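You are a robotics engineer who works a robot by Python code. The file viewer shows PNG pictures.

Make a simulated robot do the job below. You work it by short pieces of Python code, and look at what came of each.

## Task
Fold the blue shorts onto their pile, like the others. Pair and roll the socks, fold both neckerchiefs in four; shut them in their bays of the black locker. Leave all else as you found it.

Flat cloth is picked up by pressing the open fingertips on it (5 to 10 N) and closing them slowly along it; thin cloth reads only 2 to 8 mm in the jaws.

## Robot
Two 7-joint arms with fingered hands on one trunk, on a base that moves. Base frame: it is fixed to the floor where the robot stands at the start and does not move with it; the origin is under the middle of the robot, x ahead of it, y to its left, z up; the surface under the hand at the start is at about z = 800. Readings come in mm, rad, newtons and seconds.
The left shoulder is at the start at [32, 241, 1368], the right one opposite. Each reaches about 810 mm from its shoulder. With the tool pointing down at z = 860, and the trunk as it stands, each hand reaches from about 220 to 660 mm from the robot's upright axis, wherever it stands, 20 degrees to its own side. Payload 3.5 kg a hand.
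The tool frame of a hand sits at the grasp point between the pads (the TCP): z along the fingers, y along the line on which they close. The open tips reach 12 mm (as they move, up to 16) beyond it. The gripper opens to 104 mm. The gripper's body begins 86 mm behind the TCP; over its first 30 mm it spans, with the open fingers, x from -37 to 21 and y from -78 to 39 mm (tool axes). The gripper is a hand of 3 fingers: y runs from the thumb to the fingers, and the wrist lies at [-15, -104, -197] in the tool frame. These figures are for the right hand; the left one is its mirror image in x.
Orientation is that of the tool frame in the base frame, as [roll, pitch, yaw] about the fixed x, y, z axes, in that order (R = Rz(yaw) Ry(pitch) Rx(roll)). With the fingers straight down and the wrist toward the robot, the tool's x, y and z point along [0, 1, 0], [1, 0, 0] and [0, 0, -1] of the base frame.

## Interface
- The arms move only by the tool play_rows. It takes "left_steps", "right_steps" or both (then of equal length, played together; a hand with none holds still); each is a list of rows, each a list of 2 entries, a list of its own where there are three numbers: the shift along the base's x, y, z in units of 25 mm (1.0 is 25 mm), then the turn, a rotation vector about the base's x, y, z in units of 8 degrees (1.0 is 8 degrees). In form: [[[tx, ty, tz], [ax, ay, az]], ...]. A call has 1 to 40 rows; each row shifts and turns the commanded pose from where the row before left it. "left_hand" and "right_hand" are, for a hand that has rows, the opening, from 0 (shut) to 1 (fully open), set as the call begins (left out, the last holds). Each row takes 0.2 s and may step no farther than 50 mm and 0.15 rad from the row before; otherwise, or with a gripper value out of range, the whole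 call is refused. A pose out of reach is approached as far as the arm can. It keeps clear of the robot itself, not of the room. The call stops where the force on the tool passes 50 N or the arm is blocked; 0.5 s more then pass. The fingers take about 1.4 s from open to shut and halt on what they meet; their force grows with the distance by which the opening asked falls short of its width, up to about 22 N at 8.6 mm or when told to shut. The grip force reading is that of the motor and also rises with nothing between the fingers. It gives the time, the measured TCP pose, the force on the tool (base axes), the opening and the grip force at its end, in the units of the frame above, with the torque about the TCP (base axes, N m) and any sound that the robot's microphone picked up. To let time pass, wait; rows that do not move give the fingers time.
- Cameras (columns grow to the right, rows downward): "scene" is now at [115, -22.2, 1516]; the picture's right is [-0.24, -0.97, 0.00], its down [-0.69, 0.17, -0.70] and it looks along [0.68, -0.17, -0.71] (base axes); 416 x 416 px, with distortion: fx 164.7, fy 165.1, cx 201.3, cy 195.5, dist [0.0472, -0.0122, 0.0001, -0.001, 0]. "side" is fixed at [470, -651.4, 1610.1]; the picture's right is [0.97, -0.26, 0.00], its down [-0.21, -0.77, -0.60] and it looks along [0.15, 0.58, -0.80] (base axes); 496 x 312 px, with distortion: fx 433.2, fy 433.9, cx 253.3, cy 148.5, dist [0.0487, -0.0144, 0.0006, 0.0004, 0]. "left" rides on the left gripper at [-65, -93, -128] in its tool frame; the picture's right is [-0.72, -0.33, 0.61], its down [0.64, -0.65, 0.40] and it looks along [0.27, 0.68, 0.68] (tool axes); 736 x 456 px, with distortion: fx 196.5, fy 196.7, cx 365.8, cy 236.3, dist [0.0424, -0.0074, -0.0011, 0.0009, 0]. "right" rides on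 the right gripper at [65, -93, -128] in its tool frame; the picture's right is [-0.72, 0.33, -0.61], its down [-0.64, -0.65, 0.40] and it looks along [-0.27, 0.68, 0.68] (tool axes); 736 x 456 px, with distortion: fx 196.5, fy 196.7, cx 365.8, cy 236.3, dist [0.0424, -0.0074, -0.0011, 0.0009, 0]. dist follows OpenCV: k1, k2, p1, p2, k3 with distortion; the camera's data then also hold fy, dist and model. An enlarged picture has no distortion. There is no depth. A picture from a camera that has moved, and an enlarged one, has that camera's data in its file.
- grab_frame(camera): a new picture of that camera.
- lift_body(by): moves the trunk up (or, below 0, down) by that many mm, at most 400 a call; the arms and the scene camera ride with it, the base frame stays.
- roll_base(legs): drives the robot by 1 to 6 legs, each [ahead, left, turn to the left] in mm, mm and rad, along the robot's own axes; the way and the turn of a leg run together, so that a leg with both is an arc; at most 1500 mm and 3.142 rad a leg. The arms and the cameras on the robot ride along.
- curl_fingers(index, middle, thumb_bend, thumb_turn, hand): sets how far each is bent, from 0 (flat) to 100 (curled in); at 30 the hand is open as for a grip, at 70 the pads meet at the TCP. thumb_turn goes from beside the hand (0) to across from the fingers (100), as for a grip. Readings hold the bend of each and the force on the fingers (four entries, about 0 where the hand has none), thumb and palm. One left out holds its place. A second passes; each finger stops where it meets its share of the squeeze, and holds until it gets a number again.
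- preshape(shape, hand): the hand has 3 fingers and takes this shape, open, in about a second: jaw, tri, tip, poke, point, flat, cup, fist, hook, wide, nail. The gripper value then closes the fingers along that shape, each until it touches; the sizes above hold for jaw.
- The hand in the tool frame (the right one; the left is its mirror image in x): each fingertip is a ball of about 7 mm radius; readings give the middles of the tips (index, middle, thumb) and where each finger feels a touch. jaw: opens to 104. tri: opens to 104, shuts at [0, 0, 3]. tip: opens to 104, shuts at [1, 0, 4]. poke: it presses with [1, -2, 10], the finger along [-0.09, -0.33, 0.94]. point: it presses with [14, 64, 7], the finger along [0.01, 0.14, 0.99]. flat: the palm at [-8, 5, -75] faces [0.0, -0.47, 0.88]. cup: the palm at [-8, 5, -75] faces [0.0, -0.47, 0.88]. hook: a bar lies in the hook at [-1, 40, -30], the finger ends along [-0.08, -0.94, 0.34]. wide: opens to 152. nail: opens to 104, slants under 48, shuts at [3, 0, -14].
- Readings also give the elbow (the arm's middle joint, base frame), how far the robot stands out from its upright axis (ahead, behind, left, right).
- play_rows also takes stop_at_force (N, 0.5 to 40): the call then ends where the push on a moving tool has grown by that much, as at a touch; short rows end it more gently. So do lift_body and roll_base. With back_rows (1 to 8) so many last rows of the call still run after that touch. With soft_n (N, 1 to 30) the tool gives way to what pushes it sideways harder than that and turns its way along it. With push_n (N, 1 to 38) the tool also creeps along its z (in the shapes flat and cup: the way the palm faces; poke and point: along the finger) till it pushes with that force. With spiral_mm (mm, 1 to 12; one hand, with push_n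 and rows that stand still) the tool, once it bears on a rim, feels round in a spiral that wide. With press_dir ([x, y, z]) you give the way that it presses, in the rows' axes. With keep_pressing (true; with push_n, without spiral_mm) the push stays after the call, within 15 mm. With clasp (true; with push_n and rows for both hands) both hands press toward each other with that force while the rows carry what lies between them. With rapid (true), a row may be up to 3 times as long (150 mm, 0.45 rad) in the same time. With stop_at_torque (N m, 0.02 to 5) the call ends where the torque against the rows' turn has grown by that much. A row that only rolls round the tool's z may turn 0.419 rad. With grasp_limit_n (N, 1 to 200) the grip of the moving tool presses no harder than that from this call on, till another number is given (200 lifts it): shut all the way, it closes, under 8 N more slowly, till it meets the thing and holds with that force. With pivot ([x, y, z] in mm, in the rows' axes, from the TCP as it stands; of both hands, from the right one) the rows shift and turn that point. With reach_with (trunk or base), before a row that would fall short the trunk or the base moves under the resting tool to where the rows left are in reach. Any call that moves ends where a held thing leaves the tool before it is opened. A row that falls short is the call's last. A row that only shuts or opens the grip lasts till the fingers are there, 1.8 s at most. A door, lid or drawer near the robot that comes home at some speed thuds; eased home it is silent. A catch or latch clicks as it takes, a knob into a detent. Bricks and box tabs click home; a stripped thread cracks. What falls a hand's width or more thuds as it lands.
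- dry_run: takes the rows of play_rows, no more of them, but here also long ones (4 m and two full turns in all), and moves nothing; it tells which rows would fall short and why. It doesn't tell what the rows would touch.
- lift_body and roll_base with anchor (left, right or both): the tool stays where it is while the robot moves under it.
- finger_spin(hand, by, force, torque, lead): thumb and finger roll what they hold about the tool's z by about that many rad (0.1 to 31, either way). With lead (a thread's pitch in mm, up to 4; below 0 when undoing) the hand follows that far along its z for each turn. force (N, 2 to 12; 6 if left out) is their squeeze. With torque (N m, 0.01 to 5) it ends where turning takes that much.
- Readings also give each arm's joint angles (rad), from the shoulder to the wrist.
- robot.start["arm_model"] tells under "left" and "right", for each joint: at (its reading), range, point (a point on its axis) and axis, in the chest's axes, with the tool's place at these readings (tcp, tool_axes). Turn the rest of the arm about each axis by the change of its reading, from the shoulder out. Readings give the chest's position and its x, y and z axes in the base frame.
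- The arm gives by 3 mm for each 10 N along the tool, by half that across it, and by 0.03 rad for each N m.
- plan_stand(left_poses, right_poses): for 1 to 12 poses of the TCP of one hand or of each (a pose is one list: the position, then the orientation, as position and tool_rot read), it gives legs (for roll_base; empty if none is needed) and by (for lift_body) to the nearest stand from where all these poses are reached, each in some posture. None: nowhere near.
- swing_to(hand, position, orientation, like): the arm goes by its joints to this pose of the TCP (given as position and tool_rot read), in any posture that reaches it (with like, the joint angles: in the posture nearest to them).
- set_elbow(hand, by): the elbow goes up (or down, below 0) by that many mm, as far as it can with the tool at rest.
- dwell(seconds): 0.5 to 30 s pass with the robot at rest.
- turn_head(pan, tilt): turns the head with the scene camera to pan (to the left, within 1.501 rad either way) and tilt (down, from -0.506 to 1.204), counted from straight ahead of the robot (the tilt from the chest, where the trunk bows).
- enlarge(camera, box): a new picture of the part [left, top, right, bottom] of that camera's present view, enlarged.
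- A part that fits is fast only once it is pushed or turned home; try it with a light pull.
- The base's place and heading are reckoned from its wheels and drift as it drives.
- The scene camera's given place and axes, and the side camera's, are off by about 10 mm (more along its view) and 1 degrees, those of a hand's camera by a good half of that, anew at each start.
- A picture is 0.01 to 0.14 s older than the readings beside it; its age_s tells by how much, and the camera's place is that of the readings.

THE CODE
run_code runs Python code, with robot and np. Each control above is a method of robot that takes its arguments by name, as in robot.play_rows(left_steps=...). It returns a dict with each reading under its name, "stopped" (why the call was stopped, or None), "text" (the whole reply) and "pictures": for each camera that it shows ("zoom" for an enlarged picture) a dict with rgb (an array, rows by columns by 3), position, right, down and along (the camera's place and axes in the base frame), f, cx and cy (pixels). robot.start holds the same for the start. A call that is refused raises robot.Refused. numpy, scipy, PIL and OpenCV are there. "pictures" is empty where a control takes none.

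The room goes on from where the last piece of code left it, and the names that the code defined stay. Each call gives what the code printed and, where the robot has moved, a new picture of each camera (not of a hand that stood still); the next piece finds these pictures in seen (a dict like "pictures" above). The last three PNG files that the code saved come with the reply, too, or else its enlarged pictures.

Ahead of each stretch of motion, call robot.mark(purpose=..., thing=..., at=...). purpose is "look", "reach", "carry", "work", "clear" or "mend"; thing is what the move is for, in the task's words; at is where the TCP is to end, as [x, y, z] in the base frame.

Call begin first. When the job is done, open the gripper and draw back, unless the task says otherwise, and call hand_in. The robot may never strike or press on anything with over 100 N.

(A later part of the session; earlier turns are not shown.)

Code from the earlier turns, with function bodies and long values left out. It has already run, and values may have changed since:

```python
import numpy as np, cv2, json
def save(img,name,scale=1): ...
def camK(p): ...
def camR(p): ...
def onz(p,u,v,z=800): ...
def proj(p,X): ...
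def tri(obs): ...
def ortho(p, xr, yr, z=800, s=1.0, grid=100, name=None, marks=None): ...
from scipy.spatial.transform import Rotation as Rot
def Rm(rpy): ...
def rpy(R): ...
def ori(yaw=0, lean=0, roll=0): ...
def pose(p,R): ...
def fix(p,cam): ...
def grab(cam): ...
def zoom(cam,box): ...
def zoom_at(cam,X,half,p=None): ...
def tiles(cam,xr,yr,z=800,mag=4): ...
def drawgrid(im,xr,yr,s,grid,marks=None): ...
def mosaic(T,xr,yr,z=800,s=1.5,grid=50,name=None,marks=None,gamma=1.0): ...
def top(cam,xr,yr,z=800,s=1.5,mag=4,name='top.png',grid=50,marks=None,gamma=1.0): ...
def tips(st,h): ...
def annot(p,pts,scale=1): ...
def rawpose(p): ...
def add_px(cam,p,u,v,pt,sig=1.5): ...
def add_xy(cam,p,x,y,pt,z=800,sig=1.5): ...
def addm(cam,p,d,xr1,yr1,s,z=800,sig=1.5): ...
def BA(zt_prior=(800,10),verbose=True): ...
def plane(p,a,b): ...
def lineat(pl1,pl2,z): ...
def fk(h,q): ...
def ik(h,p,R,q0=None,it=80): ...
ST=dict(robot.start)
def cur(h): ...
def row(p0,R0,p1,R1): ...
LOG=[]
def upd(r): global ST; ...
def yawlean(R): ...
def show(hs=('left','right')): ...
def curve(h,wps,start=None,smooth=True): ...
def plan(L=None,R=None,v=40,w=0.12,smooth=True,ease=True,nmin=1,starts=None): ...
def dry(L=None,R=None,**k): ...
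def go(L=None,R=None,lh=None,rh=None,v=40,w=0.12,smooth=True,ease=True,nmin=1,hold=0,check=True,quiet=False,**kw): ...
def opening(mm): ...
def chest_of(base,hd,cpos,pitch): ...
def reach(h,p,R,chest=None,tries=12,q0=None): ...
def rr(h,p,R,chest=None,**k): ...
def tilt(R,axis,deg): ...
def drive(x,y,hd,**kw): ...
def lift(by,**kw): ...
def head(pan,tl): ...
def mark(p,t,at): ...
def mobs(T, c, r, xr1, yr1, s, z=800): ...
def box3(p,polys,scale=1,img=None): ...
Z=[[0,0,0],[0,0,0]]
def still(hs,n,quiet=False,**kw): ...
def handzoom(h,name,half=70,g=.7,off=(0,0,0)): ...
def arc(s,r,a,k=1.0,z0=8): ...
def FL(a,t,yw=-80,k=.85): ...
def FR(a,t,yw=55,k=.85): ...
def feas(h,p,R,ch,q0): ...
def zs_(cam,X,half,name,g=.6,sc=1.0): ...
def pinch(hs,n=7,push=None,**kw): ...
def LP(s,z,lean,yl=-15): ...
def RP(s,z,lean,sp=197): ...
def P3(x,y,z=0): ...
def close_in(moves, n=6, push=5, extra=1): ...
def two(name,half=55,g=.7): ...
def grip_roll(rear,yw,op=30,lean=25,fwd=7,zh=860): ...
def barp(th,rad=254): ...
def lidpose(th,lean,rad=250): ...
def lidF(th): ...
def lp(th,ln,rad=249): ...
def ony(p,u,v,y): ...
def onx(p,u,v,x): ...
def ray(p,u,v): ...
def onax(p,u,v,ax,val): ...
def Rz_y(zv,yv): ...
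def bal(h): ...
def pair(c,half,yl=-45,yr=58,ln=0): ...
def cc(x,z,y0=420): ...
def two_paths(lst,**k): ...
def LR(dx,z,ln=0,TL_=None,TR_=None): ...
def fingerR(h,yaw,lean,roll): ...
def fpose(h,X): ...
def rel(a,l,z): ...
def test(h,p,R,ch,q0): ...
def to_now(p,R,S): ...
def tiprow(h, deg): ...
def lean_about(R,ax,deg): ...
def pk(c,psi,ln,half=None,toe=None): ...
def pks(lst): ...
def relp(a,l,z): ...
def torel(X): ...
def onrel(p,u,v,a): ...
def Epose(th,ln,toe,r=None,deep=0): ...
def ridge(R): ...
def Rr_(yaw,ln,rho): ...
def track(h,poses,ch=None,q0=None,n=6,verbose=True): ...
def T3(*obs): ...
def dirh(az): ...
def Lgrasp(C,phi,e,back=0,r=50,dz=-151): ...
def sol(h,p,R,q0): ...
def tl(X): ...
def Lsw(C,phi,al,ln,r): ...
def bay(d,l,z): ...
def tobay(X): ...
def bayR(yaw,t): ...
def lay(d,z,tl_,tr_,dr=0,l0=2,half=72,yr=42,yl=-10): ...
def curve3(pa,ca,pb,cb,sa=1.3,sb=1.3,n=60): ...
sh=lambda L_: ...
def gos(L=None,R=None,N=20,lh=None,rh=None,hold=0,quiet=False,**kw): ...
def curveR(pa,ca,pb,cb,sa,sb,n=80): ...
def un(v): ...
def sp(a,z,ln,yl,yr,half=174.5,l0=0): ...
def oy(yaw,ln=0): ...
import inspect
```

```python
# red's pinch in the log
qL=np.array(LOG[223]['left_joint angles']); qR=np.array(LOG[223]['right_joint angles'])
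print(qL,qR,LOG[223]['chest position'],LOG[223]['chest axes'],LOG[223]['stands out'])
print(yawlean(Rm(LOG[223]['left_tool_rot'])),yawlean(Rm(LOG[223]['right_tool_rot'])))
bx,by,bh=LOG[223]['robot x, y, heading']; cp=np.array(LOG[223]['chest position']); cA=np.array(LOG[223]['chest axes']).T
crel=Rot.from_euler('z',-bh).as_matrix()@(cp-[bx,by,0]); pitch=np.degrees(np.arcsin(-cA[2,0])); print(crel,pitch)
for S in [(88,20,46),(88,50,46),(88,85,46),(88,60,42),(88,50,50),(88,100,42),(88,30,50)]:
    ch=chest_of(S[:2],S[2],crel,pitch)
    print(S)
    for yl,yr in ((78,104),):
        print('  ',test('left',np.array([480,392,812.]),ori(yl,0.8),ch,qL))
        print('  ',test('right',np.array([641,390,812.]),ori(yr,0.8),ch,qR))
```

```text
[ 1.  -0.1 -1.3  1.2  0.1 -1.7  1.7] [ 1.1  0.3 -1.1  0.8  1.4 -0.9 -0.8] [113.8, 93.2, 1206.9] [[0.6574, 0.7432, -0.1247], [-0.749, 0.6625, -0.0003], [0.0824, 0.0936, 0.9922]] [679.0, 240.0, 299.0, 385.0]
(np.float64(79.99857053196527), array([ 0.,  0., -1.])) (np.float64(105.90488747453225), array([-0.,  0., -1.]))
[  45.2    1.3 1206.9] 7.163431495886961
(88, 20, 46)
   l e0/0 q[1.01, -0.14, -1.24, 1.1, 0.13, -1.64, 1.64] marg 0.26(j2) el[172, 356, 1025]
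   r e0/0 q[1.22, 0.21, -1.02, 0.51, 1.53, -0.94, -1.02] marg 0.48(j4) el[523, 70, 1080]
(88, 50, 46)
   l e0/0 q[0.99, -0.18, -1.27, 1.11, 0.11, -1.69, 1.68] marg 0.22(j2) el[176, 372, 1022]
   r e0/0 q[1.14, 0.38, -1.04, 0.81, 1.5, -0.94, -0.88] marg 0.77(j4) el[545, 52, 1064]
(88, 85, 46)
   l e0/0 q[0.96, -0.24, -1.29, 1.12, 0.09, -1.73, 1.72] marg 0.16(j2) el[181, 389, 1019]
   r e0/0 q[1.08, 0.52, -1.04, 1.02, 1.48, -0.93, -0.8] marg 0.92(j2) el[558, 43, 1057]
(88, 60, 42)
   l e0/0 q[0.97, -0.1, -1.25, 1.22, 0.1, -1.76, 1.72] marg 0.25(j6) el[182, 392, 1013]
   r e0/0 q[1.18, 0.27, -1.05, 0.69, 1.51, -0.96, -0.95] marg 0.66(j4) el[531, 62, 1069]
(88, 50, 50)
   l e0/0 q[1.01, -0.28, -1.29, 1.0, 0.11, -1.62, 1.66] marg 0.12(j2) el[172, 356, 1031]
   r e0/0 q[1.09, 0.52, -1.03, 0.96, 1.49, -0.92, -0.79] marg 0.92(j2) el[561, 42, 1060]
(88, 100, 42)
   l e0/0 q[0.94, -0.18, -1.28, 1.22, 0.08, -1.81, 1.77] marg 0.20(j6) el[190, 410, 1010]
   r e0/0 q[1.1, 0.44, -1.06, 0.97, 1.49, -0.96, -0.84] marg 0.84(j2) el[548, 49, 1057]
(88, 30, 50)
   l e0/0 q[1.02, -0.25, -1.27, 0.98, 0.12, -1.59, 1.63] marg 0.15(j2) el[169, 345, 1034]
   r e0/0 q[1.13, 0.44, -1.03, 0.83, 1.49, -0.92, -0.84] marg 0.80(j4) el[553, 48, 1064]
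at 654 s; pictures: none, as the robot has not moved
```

```python
S2=(88,50,46)
pL,RL=to_now((478,392,925),ori(78,0.8),S2); pR,RR_=to_now((641,390,925),ori(104,0.8),S2)
print(pL,pR,yawlean(RL),yawlean(RR_))
Lp=[((644,560,828),oy(-22,-10)),((654,552,862),oy(-18,-7)),((642,470,915),oy(2,-2)),(pL,RL)]
Rp=[((650,232,826),oy(42,-10)),((663,240,860),oy(43,-7)),((690,234,910),oy(48,-2)),(pR,RR_)]
track('left',Lp);track('right',Rp)
mark('clear','yellow neckerchief',pL)
gos(L=Lp,R=Rp,N=20)
top('scene',(400,720),(140,640),802,2,name='t1.png')
```

```text
[615.8 346.9 925. ] [720.1 221.7 925. ] (np.float64(28.504957449701976), array([ 0.,  0., -1.])) (np.float64(54.50495744970199), array([ 0.,  0., -1.]))
   l err 0 [1.18, 0.67, -1.53, 1.49, 0.94, -0.85, 0.7] marg 1.03 j4 elbow [282, 405, 1128]
   l err 0 [1.22, 0.68, -1.51, 1.57, 0.85, -0.94, 0.84] marg 0.94 j4 elbow [286, 406, 1138]
   l err 0 [1.26, 0.44, -1.47, 1.68, 0.59, -1.41, 1.39] marg 0.60 j6 elbow [320, 341, 1136]
   l err 0 [1.25, -0.11, -1.46, 1.26, 0.49, -1.78, 1.82] marg 0.22 j6 elbow [329, 178, 1129]
   r err 0 [1.41, 0.51, -1.91, 1.13, 1.86, -0.58, -0.31] marg 0.66 j3 elbow [321, -364, 1168]
   r err 0 [1.49, 0.52, -1.92, 1.19, 1.83, -0.57, -0.26] marg 0.65 j3 elbow [324, -369, 1188]
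   r err 0 [1.54, 0.55, -1.84, 1.18, 1.88, -0.64, -0.43] marg 0.73 j3 elbow [324, -375, 1204]
   r err 0 [1.48, 0.48, -1.69, 0.93, 2.03, -0.79, -0.8] marg 0.83 j5 elbow [331, -355, 1192]
t 658.6 stopped: None base [102.4, 421.3, -0.061] chest [138.8, 418.6, 1248.4]
left [614.5 346.4 922.5] yaw 28 z [0.01, 0.01, -1.0] F [-0.4, -0.5, -0.5] w 32.9 gf 0.1 ff [0.0, 0.0, 0.0, 0.0, 0.0, 0.0] q [1.286, -0.099, -1.515, 1.262, 0.553, -1.754, 1.862]
right [720.1 221.6 925.2] yaw 54 z [0.01, 0.01, -1.0] F [-1.0, -0.5, 0.1] w 32.0 gf 0.1 ff [0.0, 0.1, 0.0, 0.1, 0.1, 0.0] q [1.477, 0.464, -1.672, 0.911, 2.014, -0.796, -0.792]
["left joints allow a turn about the tool's z of: [2.618, -0.524]", "right joints allow a turn about the tool's z of: [0.175, -0.349]"]
at 659 s; pictures: scene, right, left, side, t1.png
```

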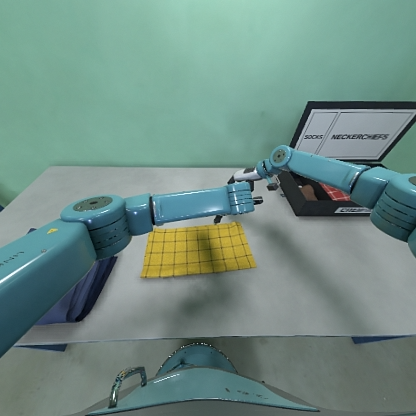

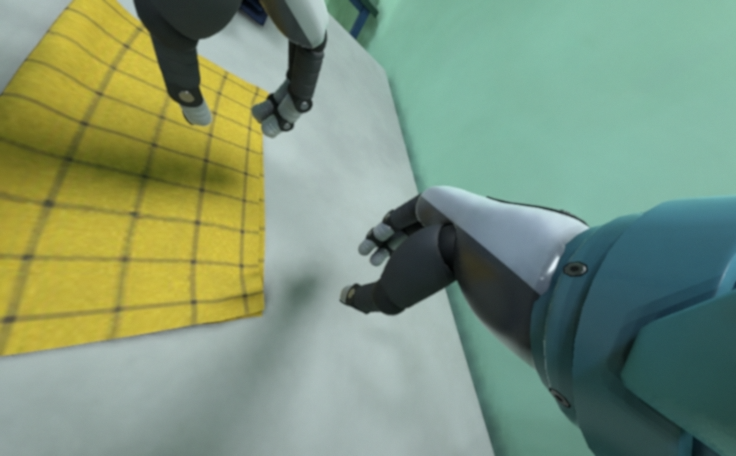

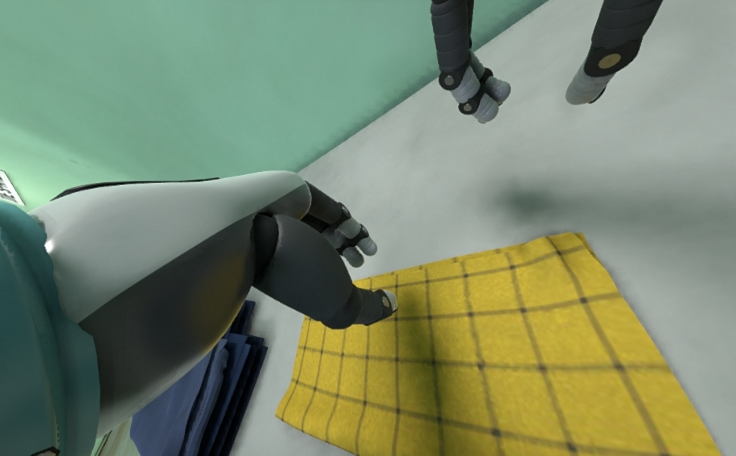

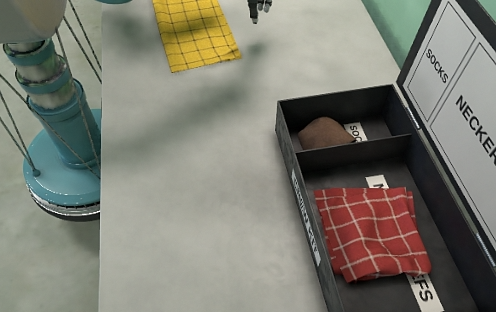

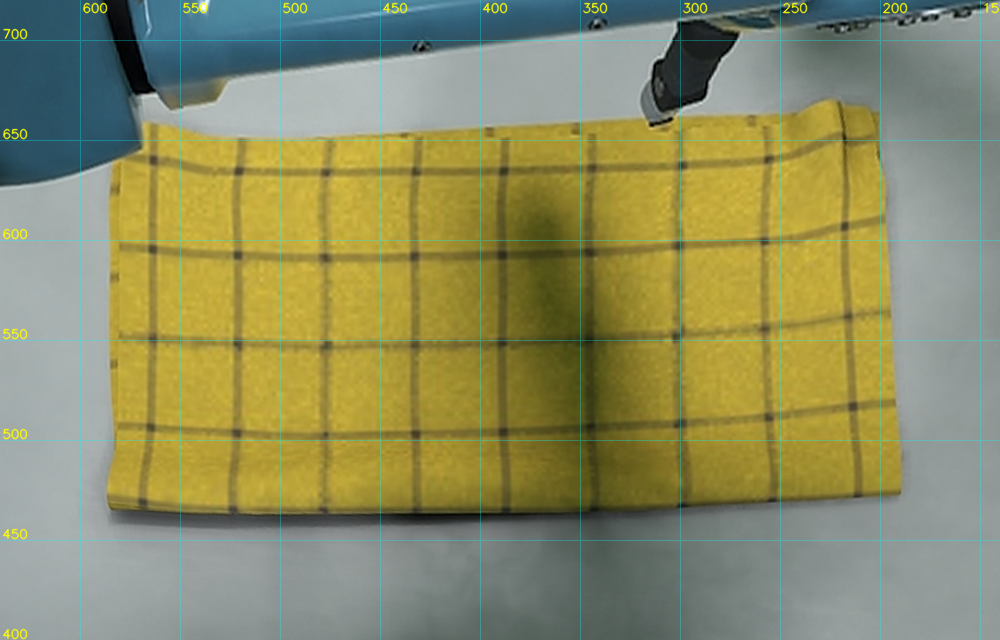

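```python
zs_('left',np.array([650,215,805.]),40,'z1.png',.8)
zs_('right',np.array([650,215,805.]),60,'z2.png',.8)
zs_('left',np.array([640,565,805.]),40,'z3.png',.8)
```

```text
at 659 s; pictures: z1.png, z2.png, z3.png
```

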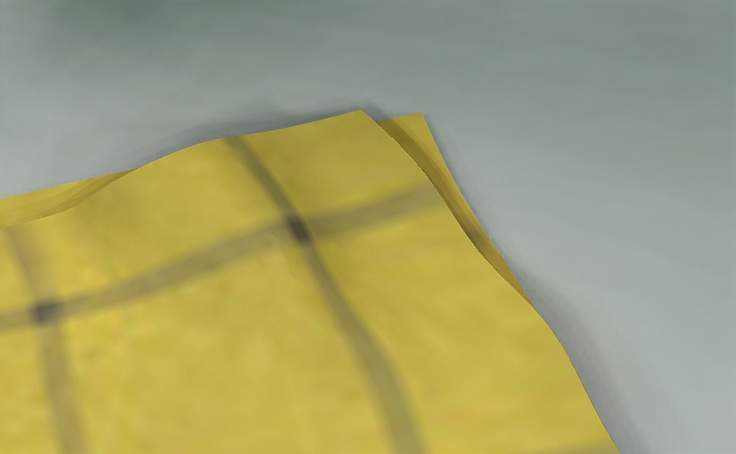

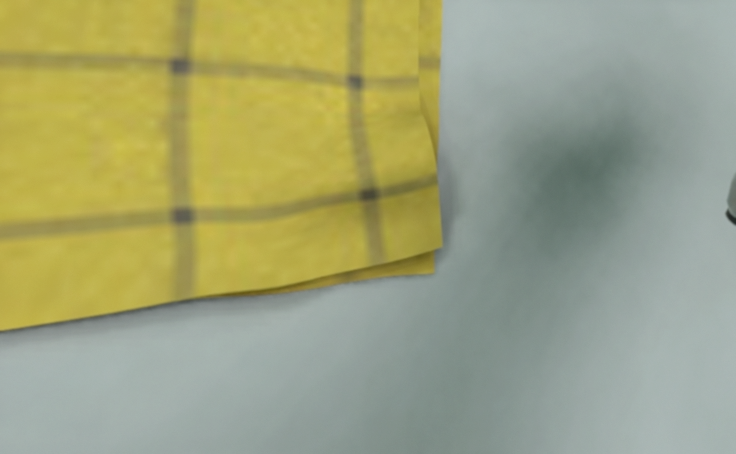

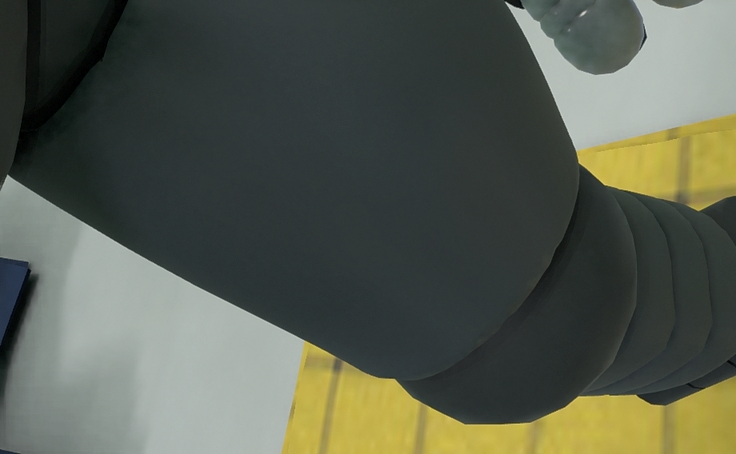

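```python
mark('reach','yellow neckerchief: middle line',(478,392,885))
drive(*S2); lift(-40); show()
top('left',(400,720),(140,640),802,2,name='t2.png')
top('right',(400,720),(140,640),802,2,name='t3.png')
top('scene',(400,720),(140,640),802,2,name='t1.png')
```

```text
leg [-152.71, -351.66, 0.86] took 2.7
chest [116.8, 94.4, 1210.1] [[0.6713, 0.7305, -0.125], [-0.7363, 0.6766, -0.0001], [0.0845, 0.0921, 0.9922]] [-303.0, 451.0] out [679.0, 240.0, 303.0, 417.0]
t 662.5 stopped: None base [88.4, 61.8, 0.825] chest [116.8, 94.4, 1210.1]
left [465.4 413.6 882.7] yaw 79 z [0.0, 0.01, -1.0] F [0.5, 0.4, 0.0] w 32.9 gf 0.1 ff [0.1, 0.1, 0.0, 0.0, 0.0, 0.0] q [0.92, -0.213, -1.004, 1.311, -0.112, -1.88, 1.445]
right [628.3 416.3 885.5] yaw 105 z [-0.01, 0.01, -1.0] F [0.0, -0.3, 0.4] w 32.0 gf 0.1 ff [0.0, 0.0, 0.1, 0.1, 0.0, 0.1] q [1.159, 0.414, -0.873, 1.005, 1.323, -1.129, -0.7]
at 662 s; pictures: scene, right, left, side, t2.png, t3.png, t1.png
```

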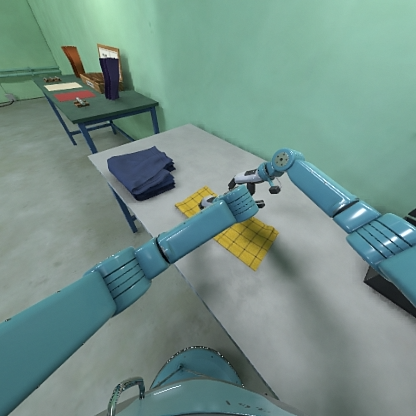

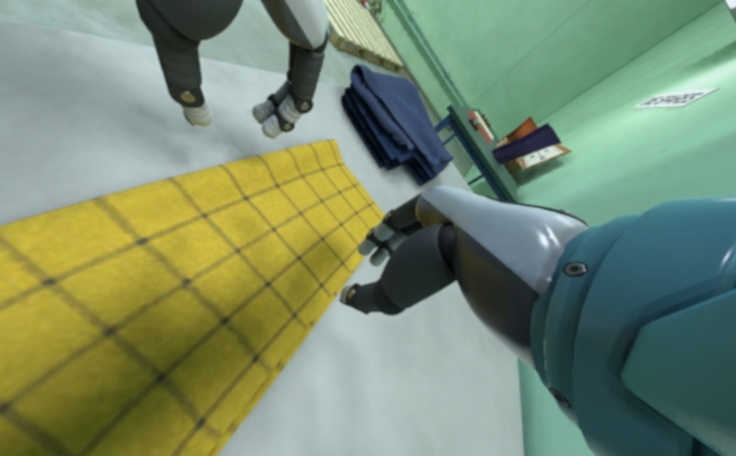

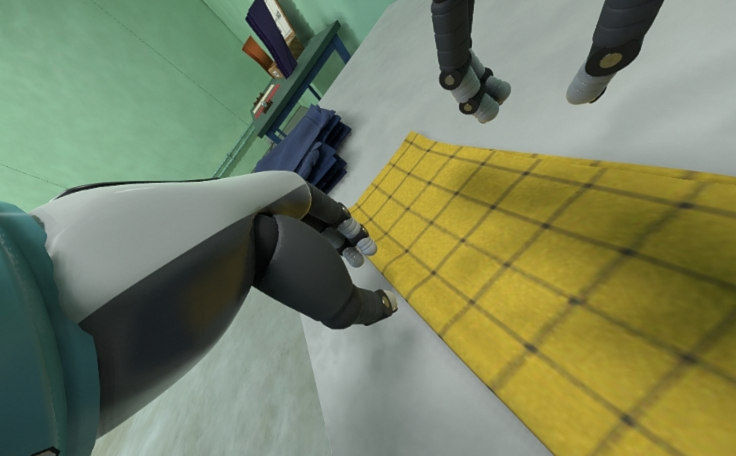

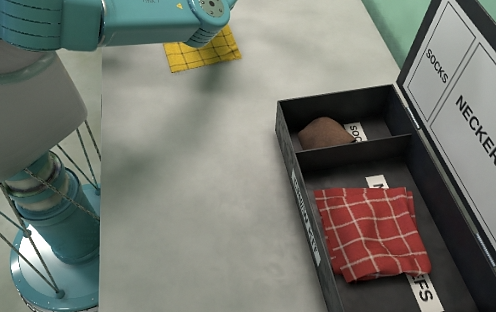

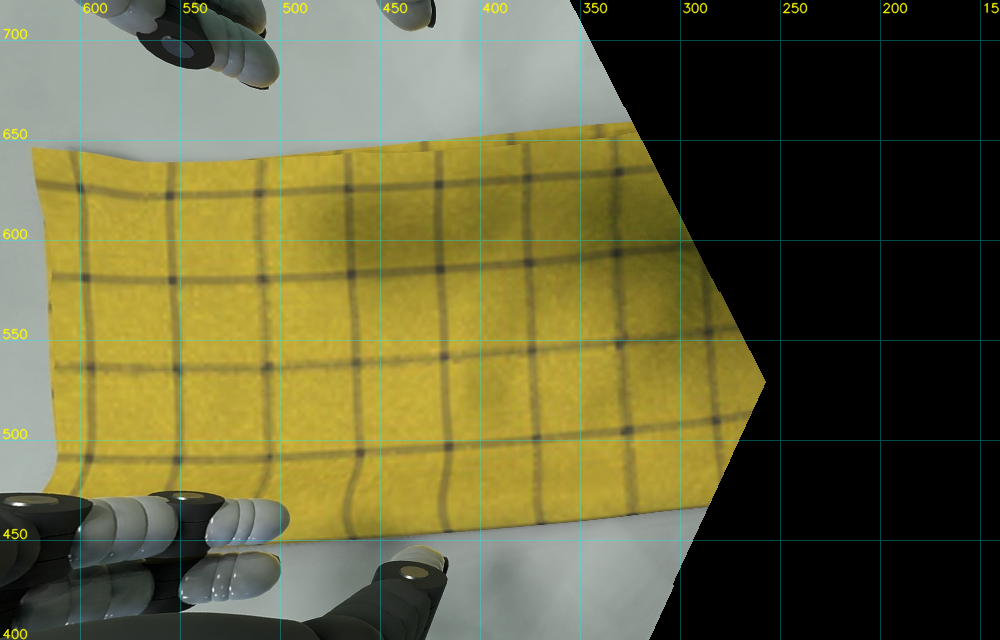

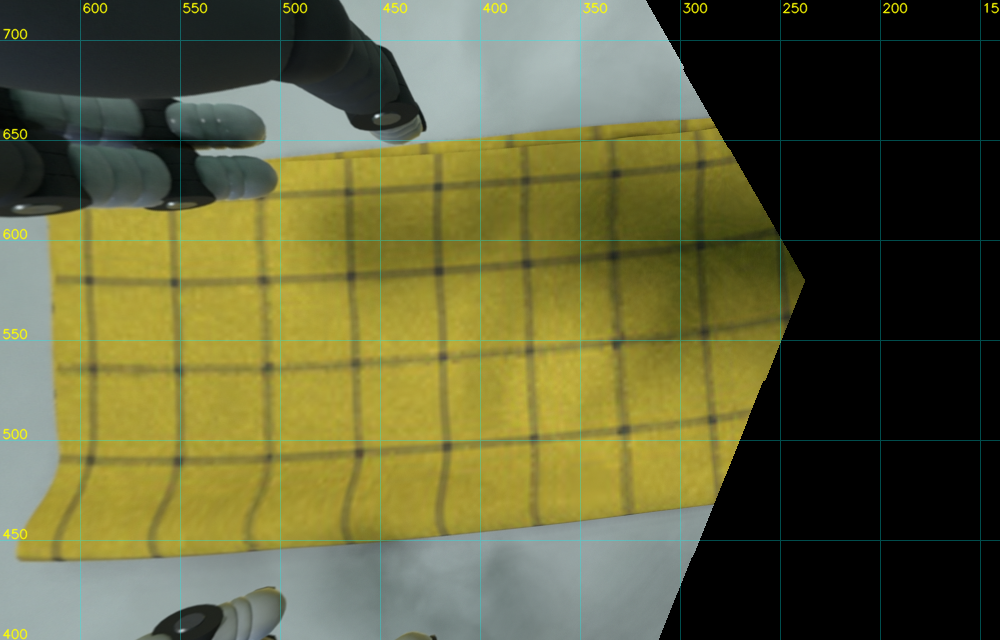

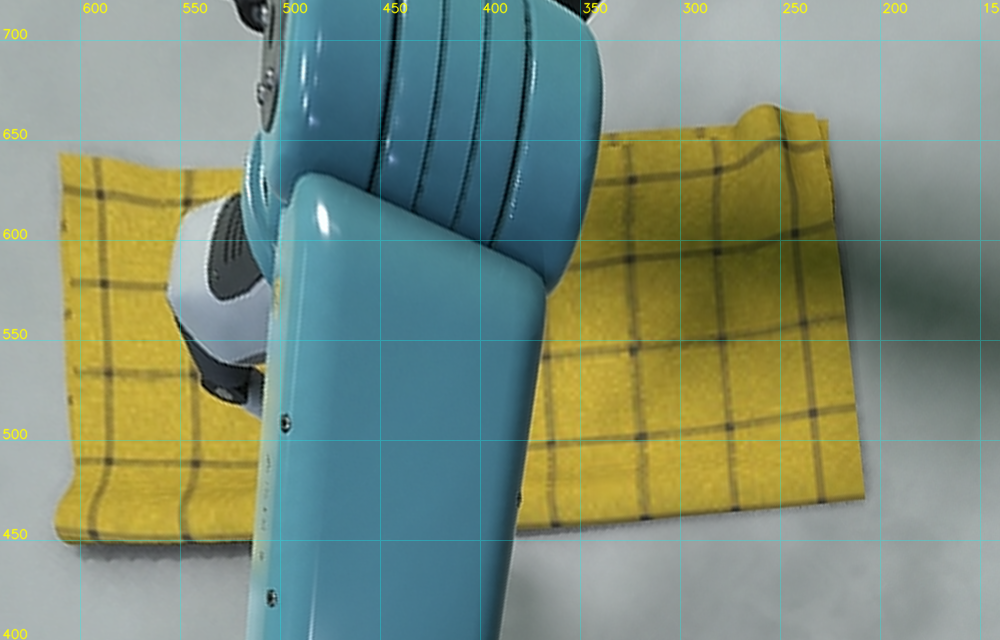

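```python
mark('reach','yellow neckerchief: middle line',(472,416,817))
gos(L=[((472,416,840),ori(79,0.8)),((472,416,817),ori(79,0.8))],R=[((630,423,840),ori(105,0.8)),((630,423,817),ori(105,0.8))],N=8,lh=opening(48),rh=opening(48),hold=1)
print(tips(ST,'left'),tips(ST,'right'))
top('left',(420,700),(300,540),802,3.5,name='t2.png')
top('right',(420,700),(300,540),802,3.5,name='t3.png')
```

```text
t 664.5 stopped: None base [88.4, 61.8, 0.825] chest [117.0, 94.6, 1210.6]
left [468.7 416.2 815. ] yaw 79 z [0.01, 0.01, -1.0] F [-0.2, -0.7, -0.1] w 45.2 gf 0.0 ff [0.0, 0.0, 0.0, 0.1, 0.0, 0.0] q [1.019, -0.161, -1.3, 1.126, 0.155, -1.682, 1.702]
right [630.  422.1 817.5] yaw 105 z [0.0, 0.01, -1.0] F [0.0, 0.4, 0.5] w 45.0 gf 0.1 ff [0.0, 0.1, 0.1, 0.0, 0.1, 0.0] q [1.108, 0.312, -0.871, 0.768, 1.342, -1.0, -0.885]
["left joints allow a turn about the tool's z of: [2.443, -0.349]", "right joints allow a turn about the tool's z of: [1.396, -0.175]"]
[[480.4 445.3 812.2]
 [462.8 448.9 811.5]
 [462.  385.  811.3]] [[616.  449.9 813.8]
 [633.5 455.2 814.6]
 [638.5 391.7 813.9]]
at 664 s; pictures: scene, right, left, side, t2.png, t3.png
```

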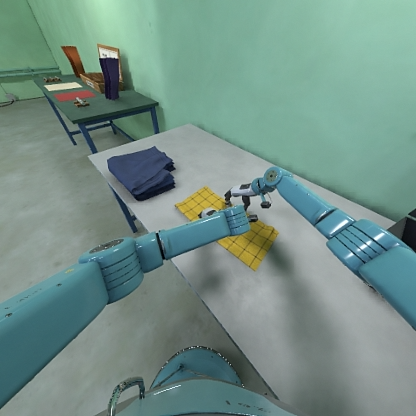

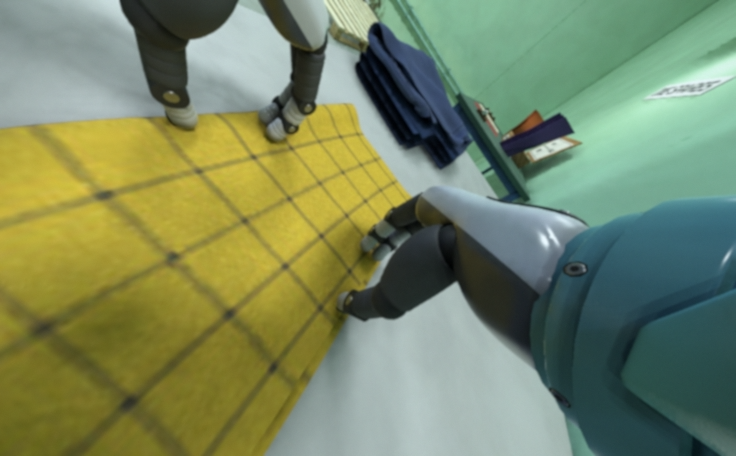

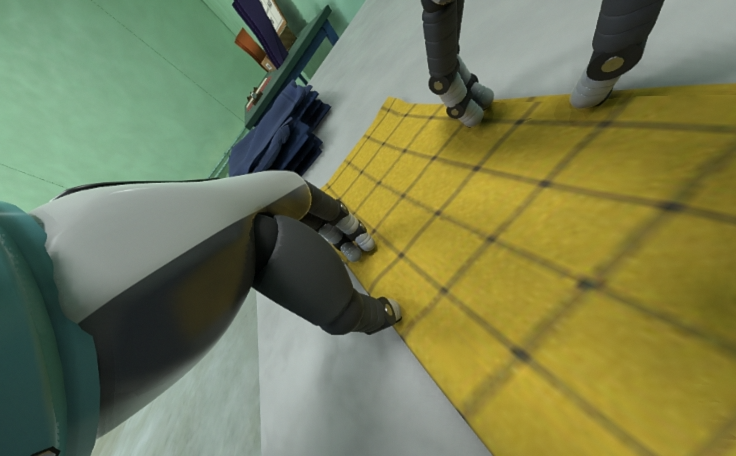

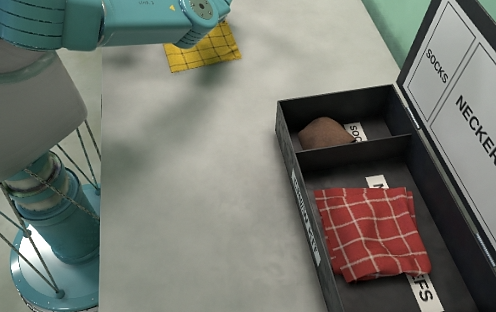

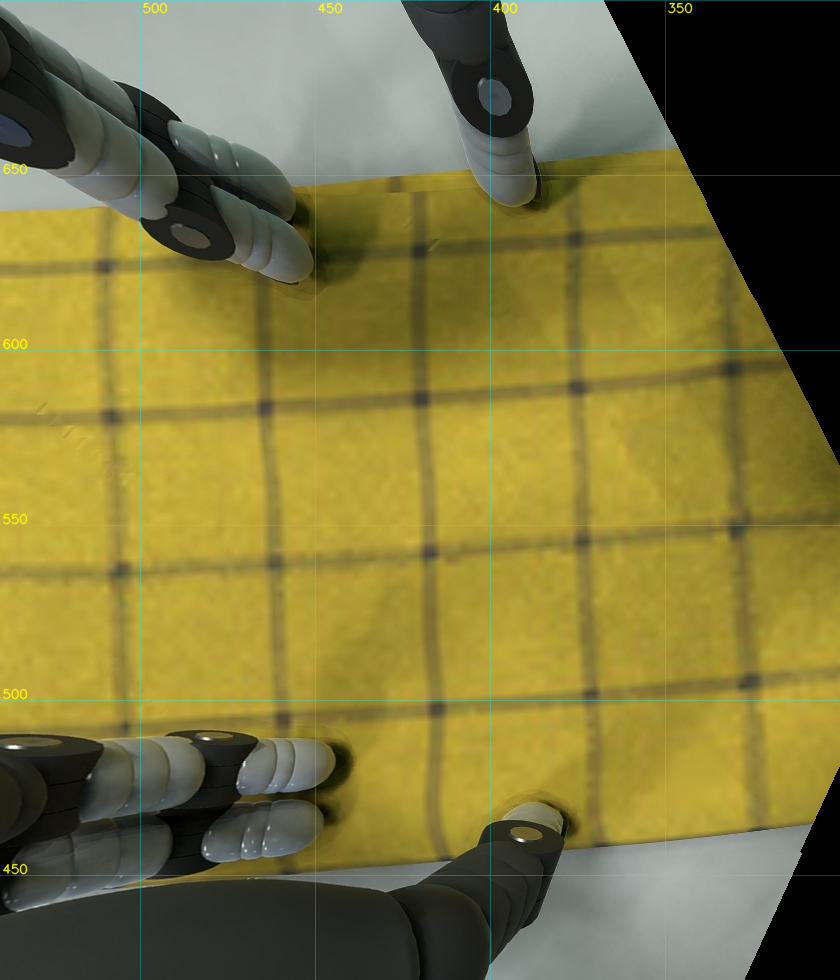

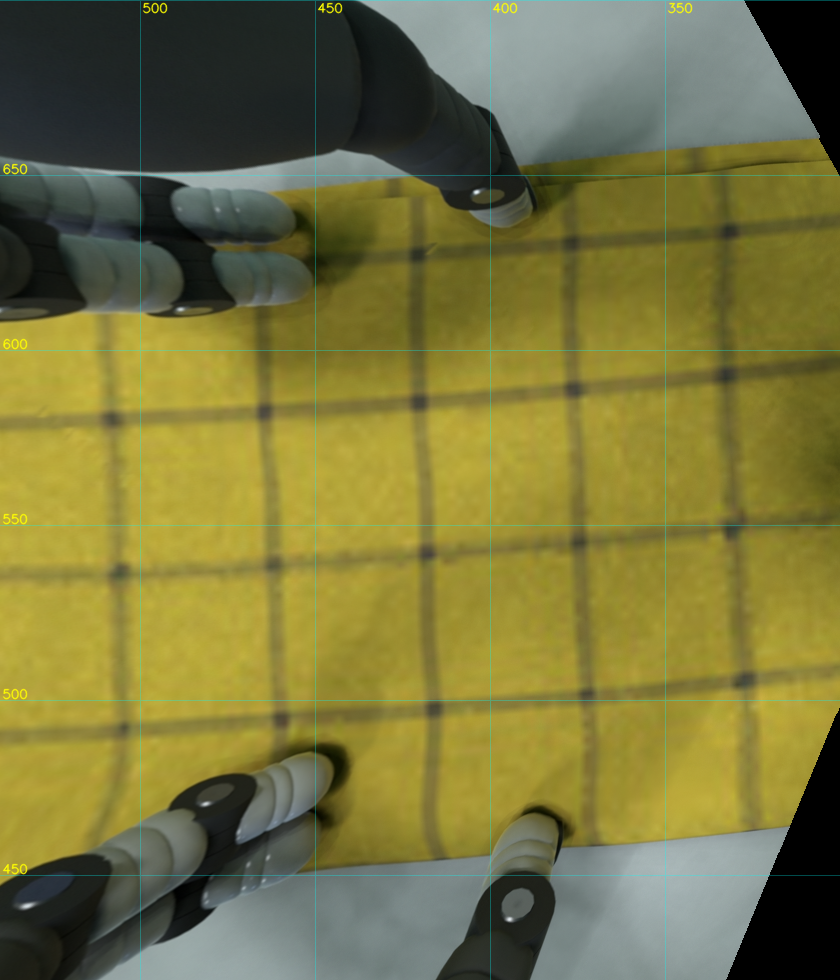

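```python
mark('work','yellow neckerchief: pinch the middle line',(474,416,812))
r=upd(robot.play_rows(left_steps=[[[0.2,0,0.06],[0,0,0]]],right_steps=[[[-0.1,0.02,-0.04],[0,0,0]]]))
still(['left','right'],6,push_n=7.5)
bal('left');bal('right');print(tips(ST,'left'),tips(ST,'right'))
top('left',(420,700),(300,540),802,3.5,name='t2.png')
top('right',(420,700),(300,540),802,3.5,name='t3.png')
```

```text
t 666.5 stopped: None base [88.4, 61.8, 0.825] chest [114.7, 92.6, 1209.2]
left [475.7 414.2 812.6] yaw 79 z [0.0, 0.01, -1.0] F [-1.4, -0.5, 8.1] w 48.0 gf 0.2 ff [0.0, 0.1, 0.0, 0.0, 0.0, 0.0] q [1.035, -0.183, -1.318, 1.065, 0.18, -1.644, 1.71]
right [628.5 425.6 813.6] yaw 105 z [0.0, 0.01, -1.0] F [0.1, -1.1, 8.9] w 47.8 gf 0.1 ff [0.1, 0.0, 0.0, 0.0, 0.0, 0.0] q [1.112, 0.291, -0.871, 0.731, 1.34, -0.99, -0.902]
["left joints allow a turn about the tool's z of: [2.443, -0.349]", "right joints allow a turn about the tool's z of: [1.222, -0.175]"]
left torque about tool x 0.14 Fz 8.1 tips z [809.6 809.  809.1] [0.0, 0.1, 0.0, 0.0, 0.0, 0.0]
right torque about tool x 0.28 Fz 8.9 tips z [809.8 810.6 810. ] [0.1, 0.0, 0.0, 0.0, 0.0, 0.0]
[[487.5 443.2 809.6]
 [469.9 446.9 809. ]
 [469.  383.  809.1]] [[614.5 453.4 809.8]
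 [632.  458.6 810.6]
 [637.  393.5 810. ]]
at 666 s; pictures: scene, right, left, side, t2.png, t3.png
```

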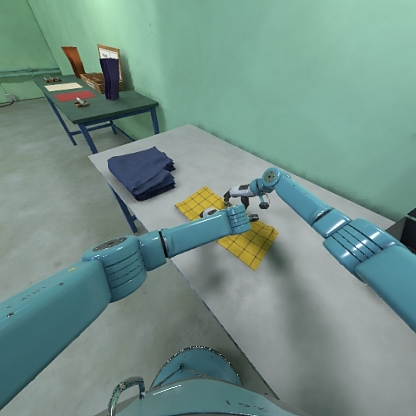

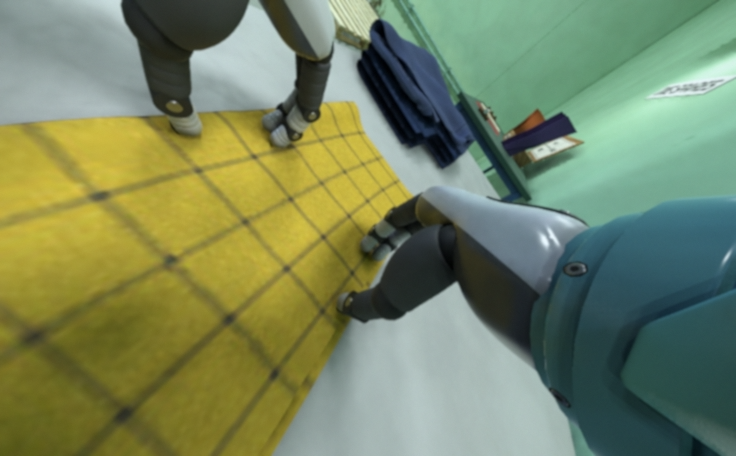

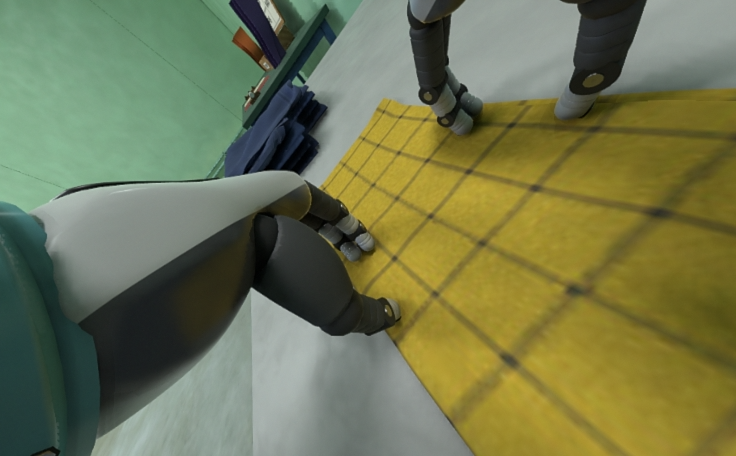

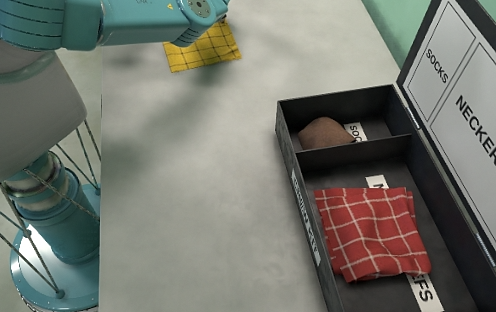

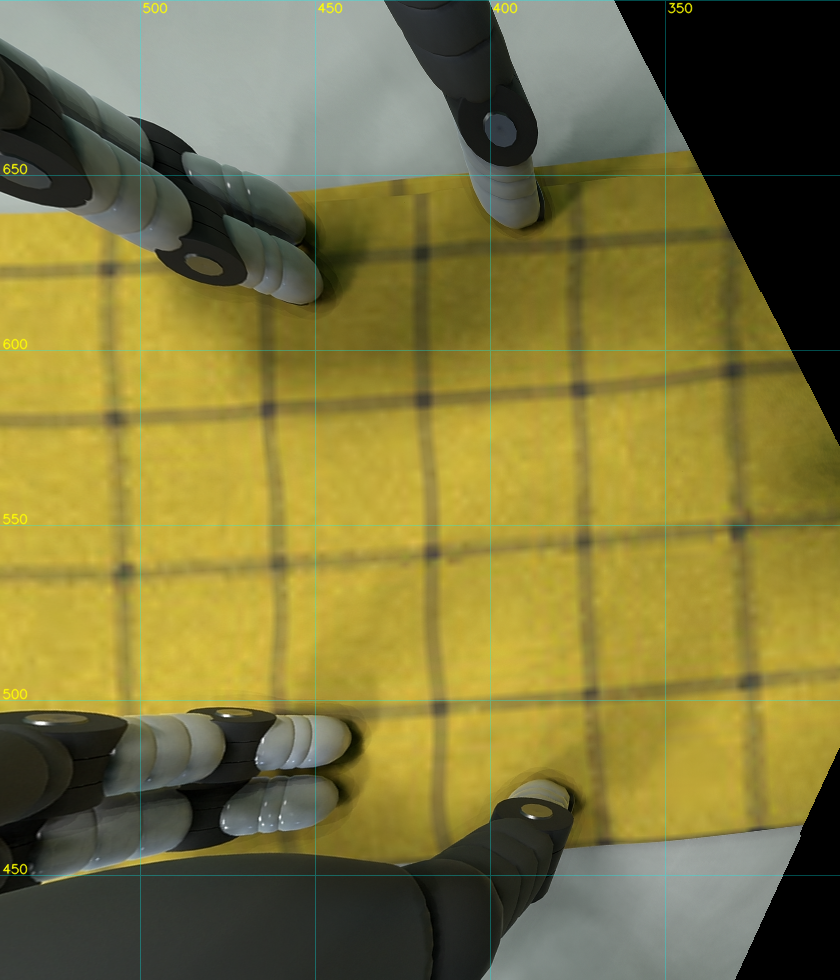

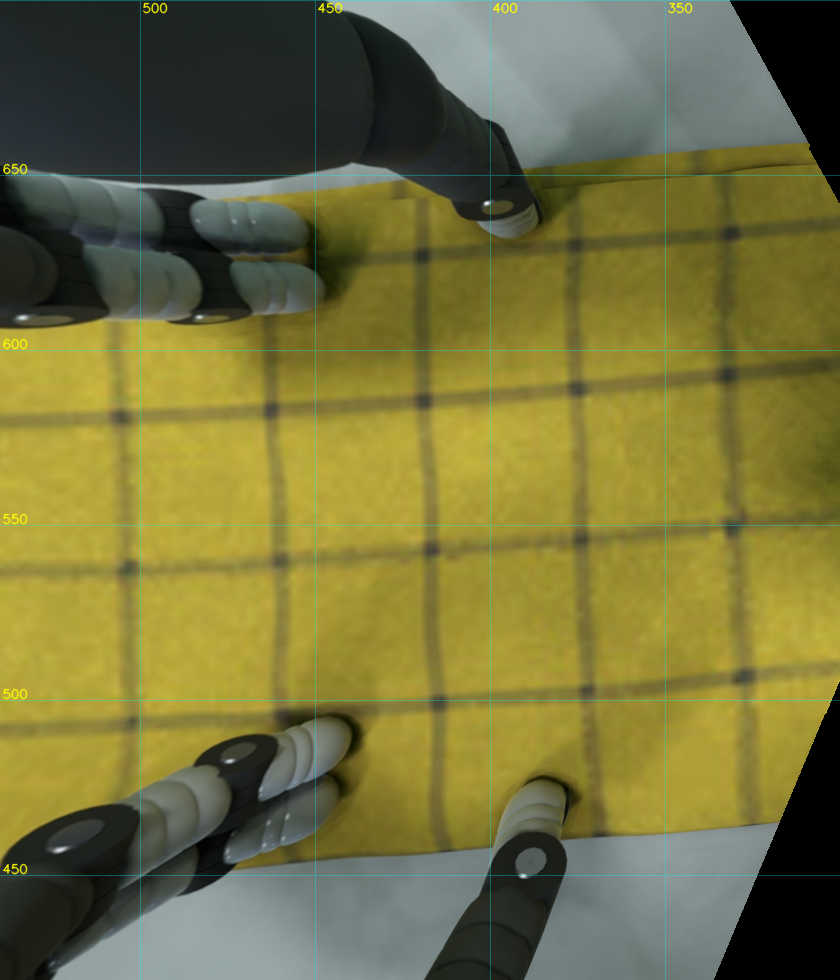

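```python
for i in range(222,229):
    l=LOG[i]; print(i,[ (h[0],round(float(np.degrees(np.arcsin(-Rm(l[h+'_tool_rot'])[2,1]))),2), round(float(np.array(l[h+'_ft_torque'])@Rm(l[h+'_tool_rot'])[:,0]),2), l[h+'_ft_force'][2], l[h+'_grip_width']) for h in('left','right')])
r=upd(robot.play_rows(left_steps=[tiprow('left',0.6)]+[Z]*3,right_steps=[tiprow('right',1.4)]+[Z]*3,push_n=7.5)); show()
bal('left');bal('right')
```

```text
222 [('l', -0.95, -0.01, -0.1, 35.4), ('r', -0.78, -0.01, 0.0, 35.2)]
223 [('l', -0.66, 0.24, 9.3, 34.7), ('r', -0.89, 0.07, 5.3, 37.1)]
224 [('l', 0.21, -0.11, 7.0, 31.2), ('r', -0.55, 0.05, 8.9, 28.0)]
225 [('l', 0.15, -0.04, 5.3, 18.7), ('r', -0.84, -0.04, 6.4, 14.0)]
226 [('l', 0.09, -0.02, 7.0, 11.9), ('r', -0.84, -0.07, 4.0, 6.6)]
227 [('l', 0.21, -0.01, 5.5, 5.2), ('r', -0.61, -0.03, 4.1, 4.8)]
228 [('l', 0.15, -0.02, 0.2, 2.2), ('r', -0.49, 0.01, -0.8, 4.3)]
t 667.8 stopped: None base [88.4, 61.8, 0.825] chest [114.7, 92.7, 1209.1]
left [475.2 416.2 813.1] yaw 79 z [0.0, 0.01, -1.0] F [-1.3, -0.8, 7.5] w 48.4 gf 0.0 ff [0.0, 0.0, 0.0, 0.0, 0.0, 0.1] q [1.037, -0.185, -1.314, 1.058, 0.183, -1.641, 1.705]
right [627.  425.5 813.2] yaw 105 z [0.0, 0.0, -1.0] F [-0.2, -0.4, 7.1] w 47.6 gf 0.2 ff [0.0, 0.1, 0.1, 0.0, 0.0, 0.0] q [1.117, 0.284, -0.878, 0.723, 1.33, -0.995, -0.892]
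["left joints allow a turn about the tool's z of: [2.443, -0.349]", "right joints allow a turn about the tool's z of: [1.222, -0.175]"]
left torque about tool x 0.04 Fz 7.5 tips z [810.  809.4 810.3] [0.0, 0.0, 0.0, 0.0, 0.0, 0.1]
right torque about tool x 0.03 Fz 7.1 tips z [809.1 810.  810.1] [0.0, 0.1, 0.1, 0.0, 0.0, 0.0]
at 668 s; pictures: scene, side
```

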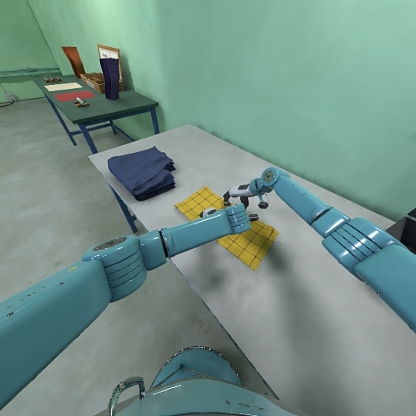

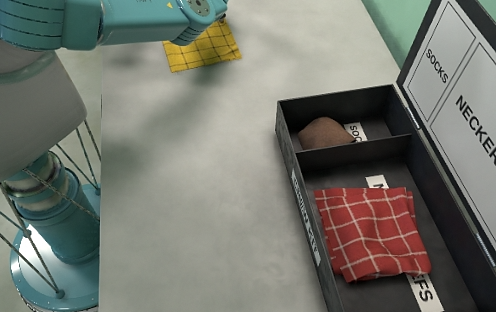

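```python
still(['left','right'],6,push_n=7.5,left_hand=0,right_hand=0,grasp_limit_n=7)
bal('left');bal('right')
zs_('left',cur('right')[0],45,'z1.png',.8); zs_('right',cur('left')[0],45,'z2.png',.8)
top('left',(420,700),(300,540),802,3.5,name='t2.png')
```

```text
t 669.7 stopped: None base [88.4, 61.8, 0.825] chest [114.9, 92.9, 1209.1]
left [476.5 416.6 812.8] yaw 79 z [0.01, 0.01, -1.0] F [1.6, 1.2, 7.7] w 5.4 gf 0.1 ff [0.1, 0.0, 0.0, 0.0, 0.0, 0.1] q [1.037, -0.183, -1.314, 1.063, 0.178, -1.639, 1.709]
right [626.6 426.2 813.6] yaw 105 z [0.0, -0.0, -1.0] F [-1.6, 1.5, 7.9] w 0.4 gf 0.1 ff [0.1, 0.1, 0.0, 0.1, 0.1, 0.0] q [1.121, 0.281, -0.878, 0.721, 1.332, -0.998, -0.892]
["left joints allow a turn about the tool's z of: [2.443, -0.349]", "right joints allow a turn about the tool's z of: [1.222, -0.175]"]
left torque about tool x -0.00 Fz 7.7 tips z [808.1 809.8 809.2] [0.1, 0.0, 0.0, 0.0, 0.0, 0.1]
right torque about tool x -0.03 Fz 7.9 tips z [808.8 808.3 808.7] [0.1, 0.1, 0.0, 0.1, 0.1, 0.0]
at 670 s; pictures: scene, right, left, side, z1.png, z2.png, t2.png
```

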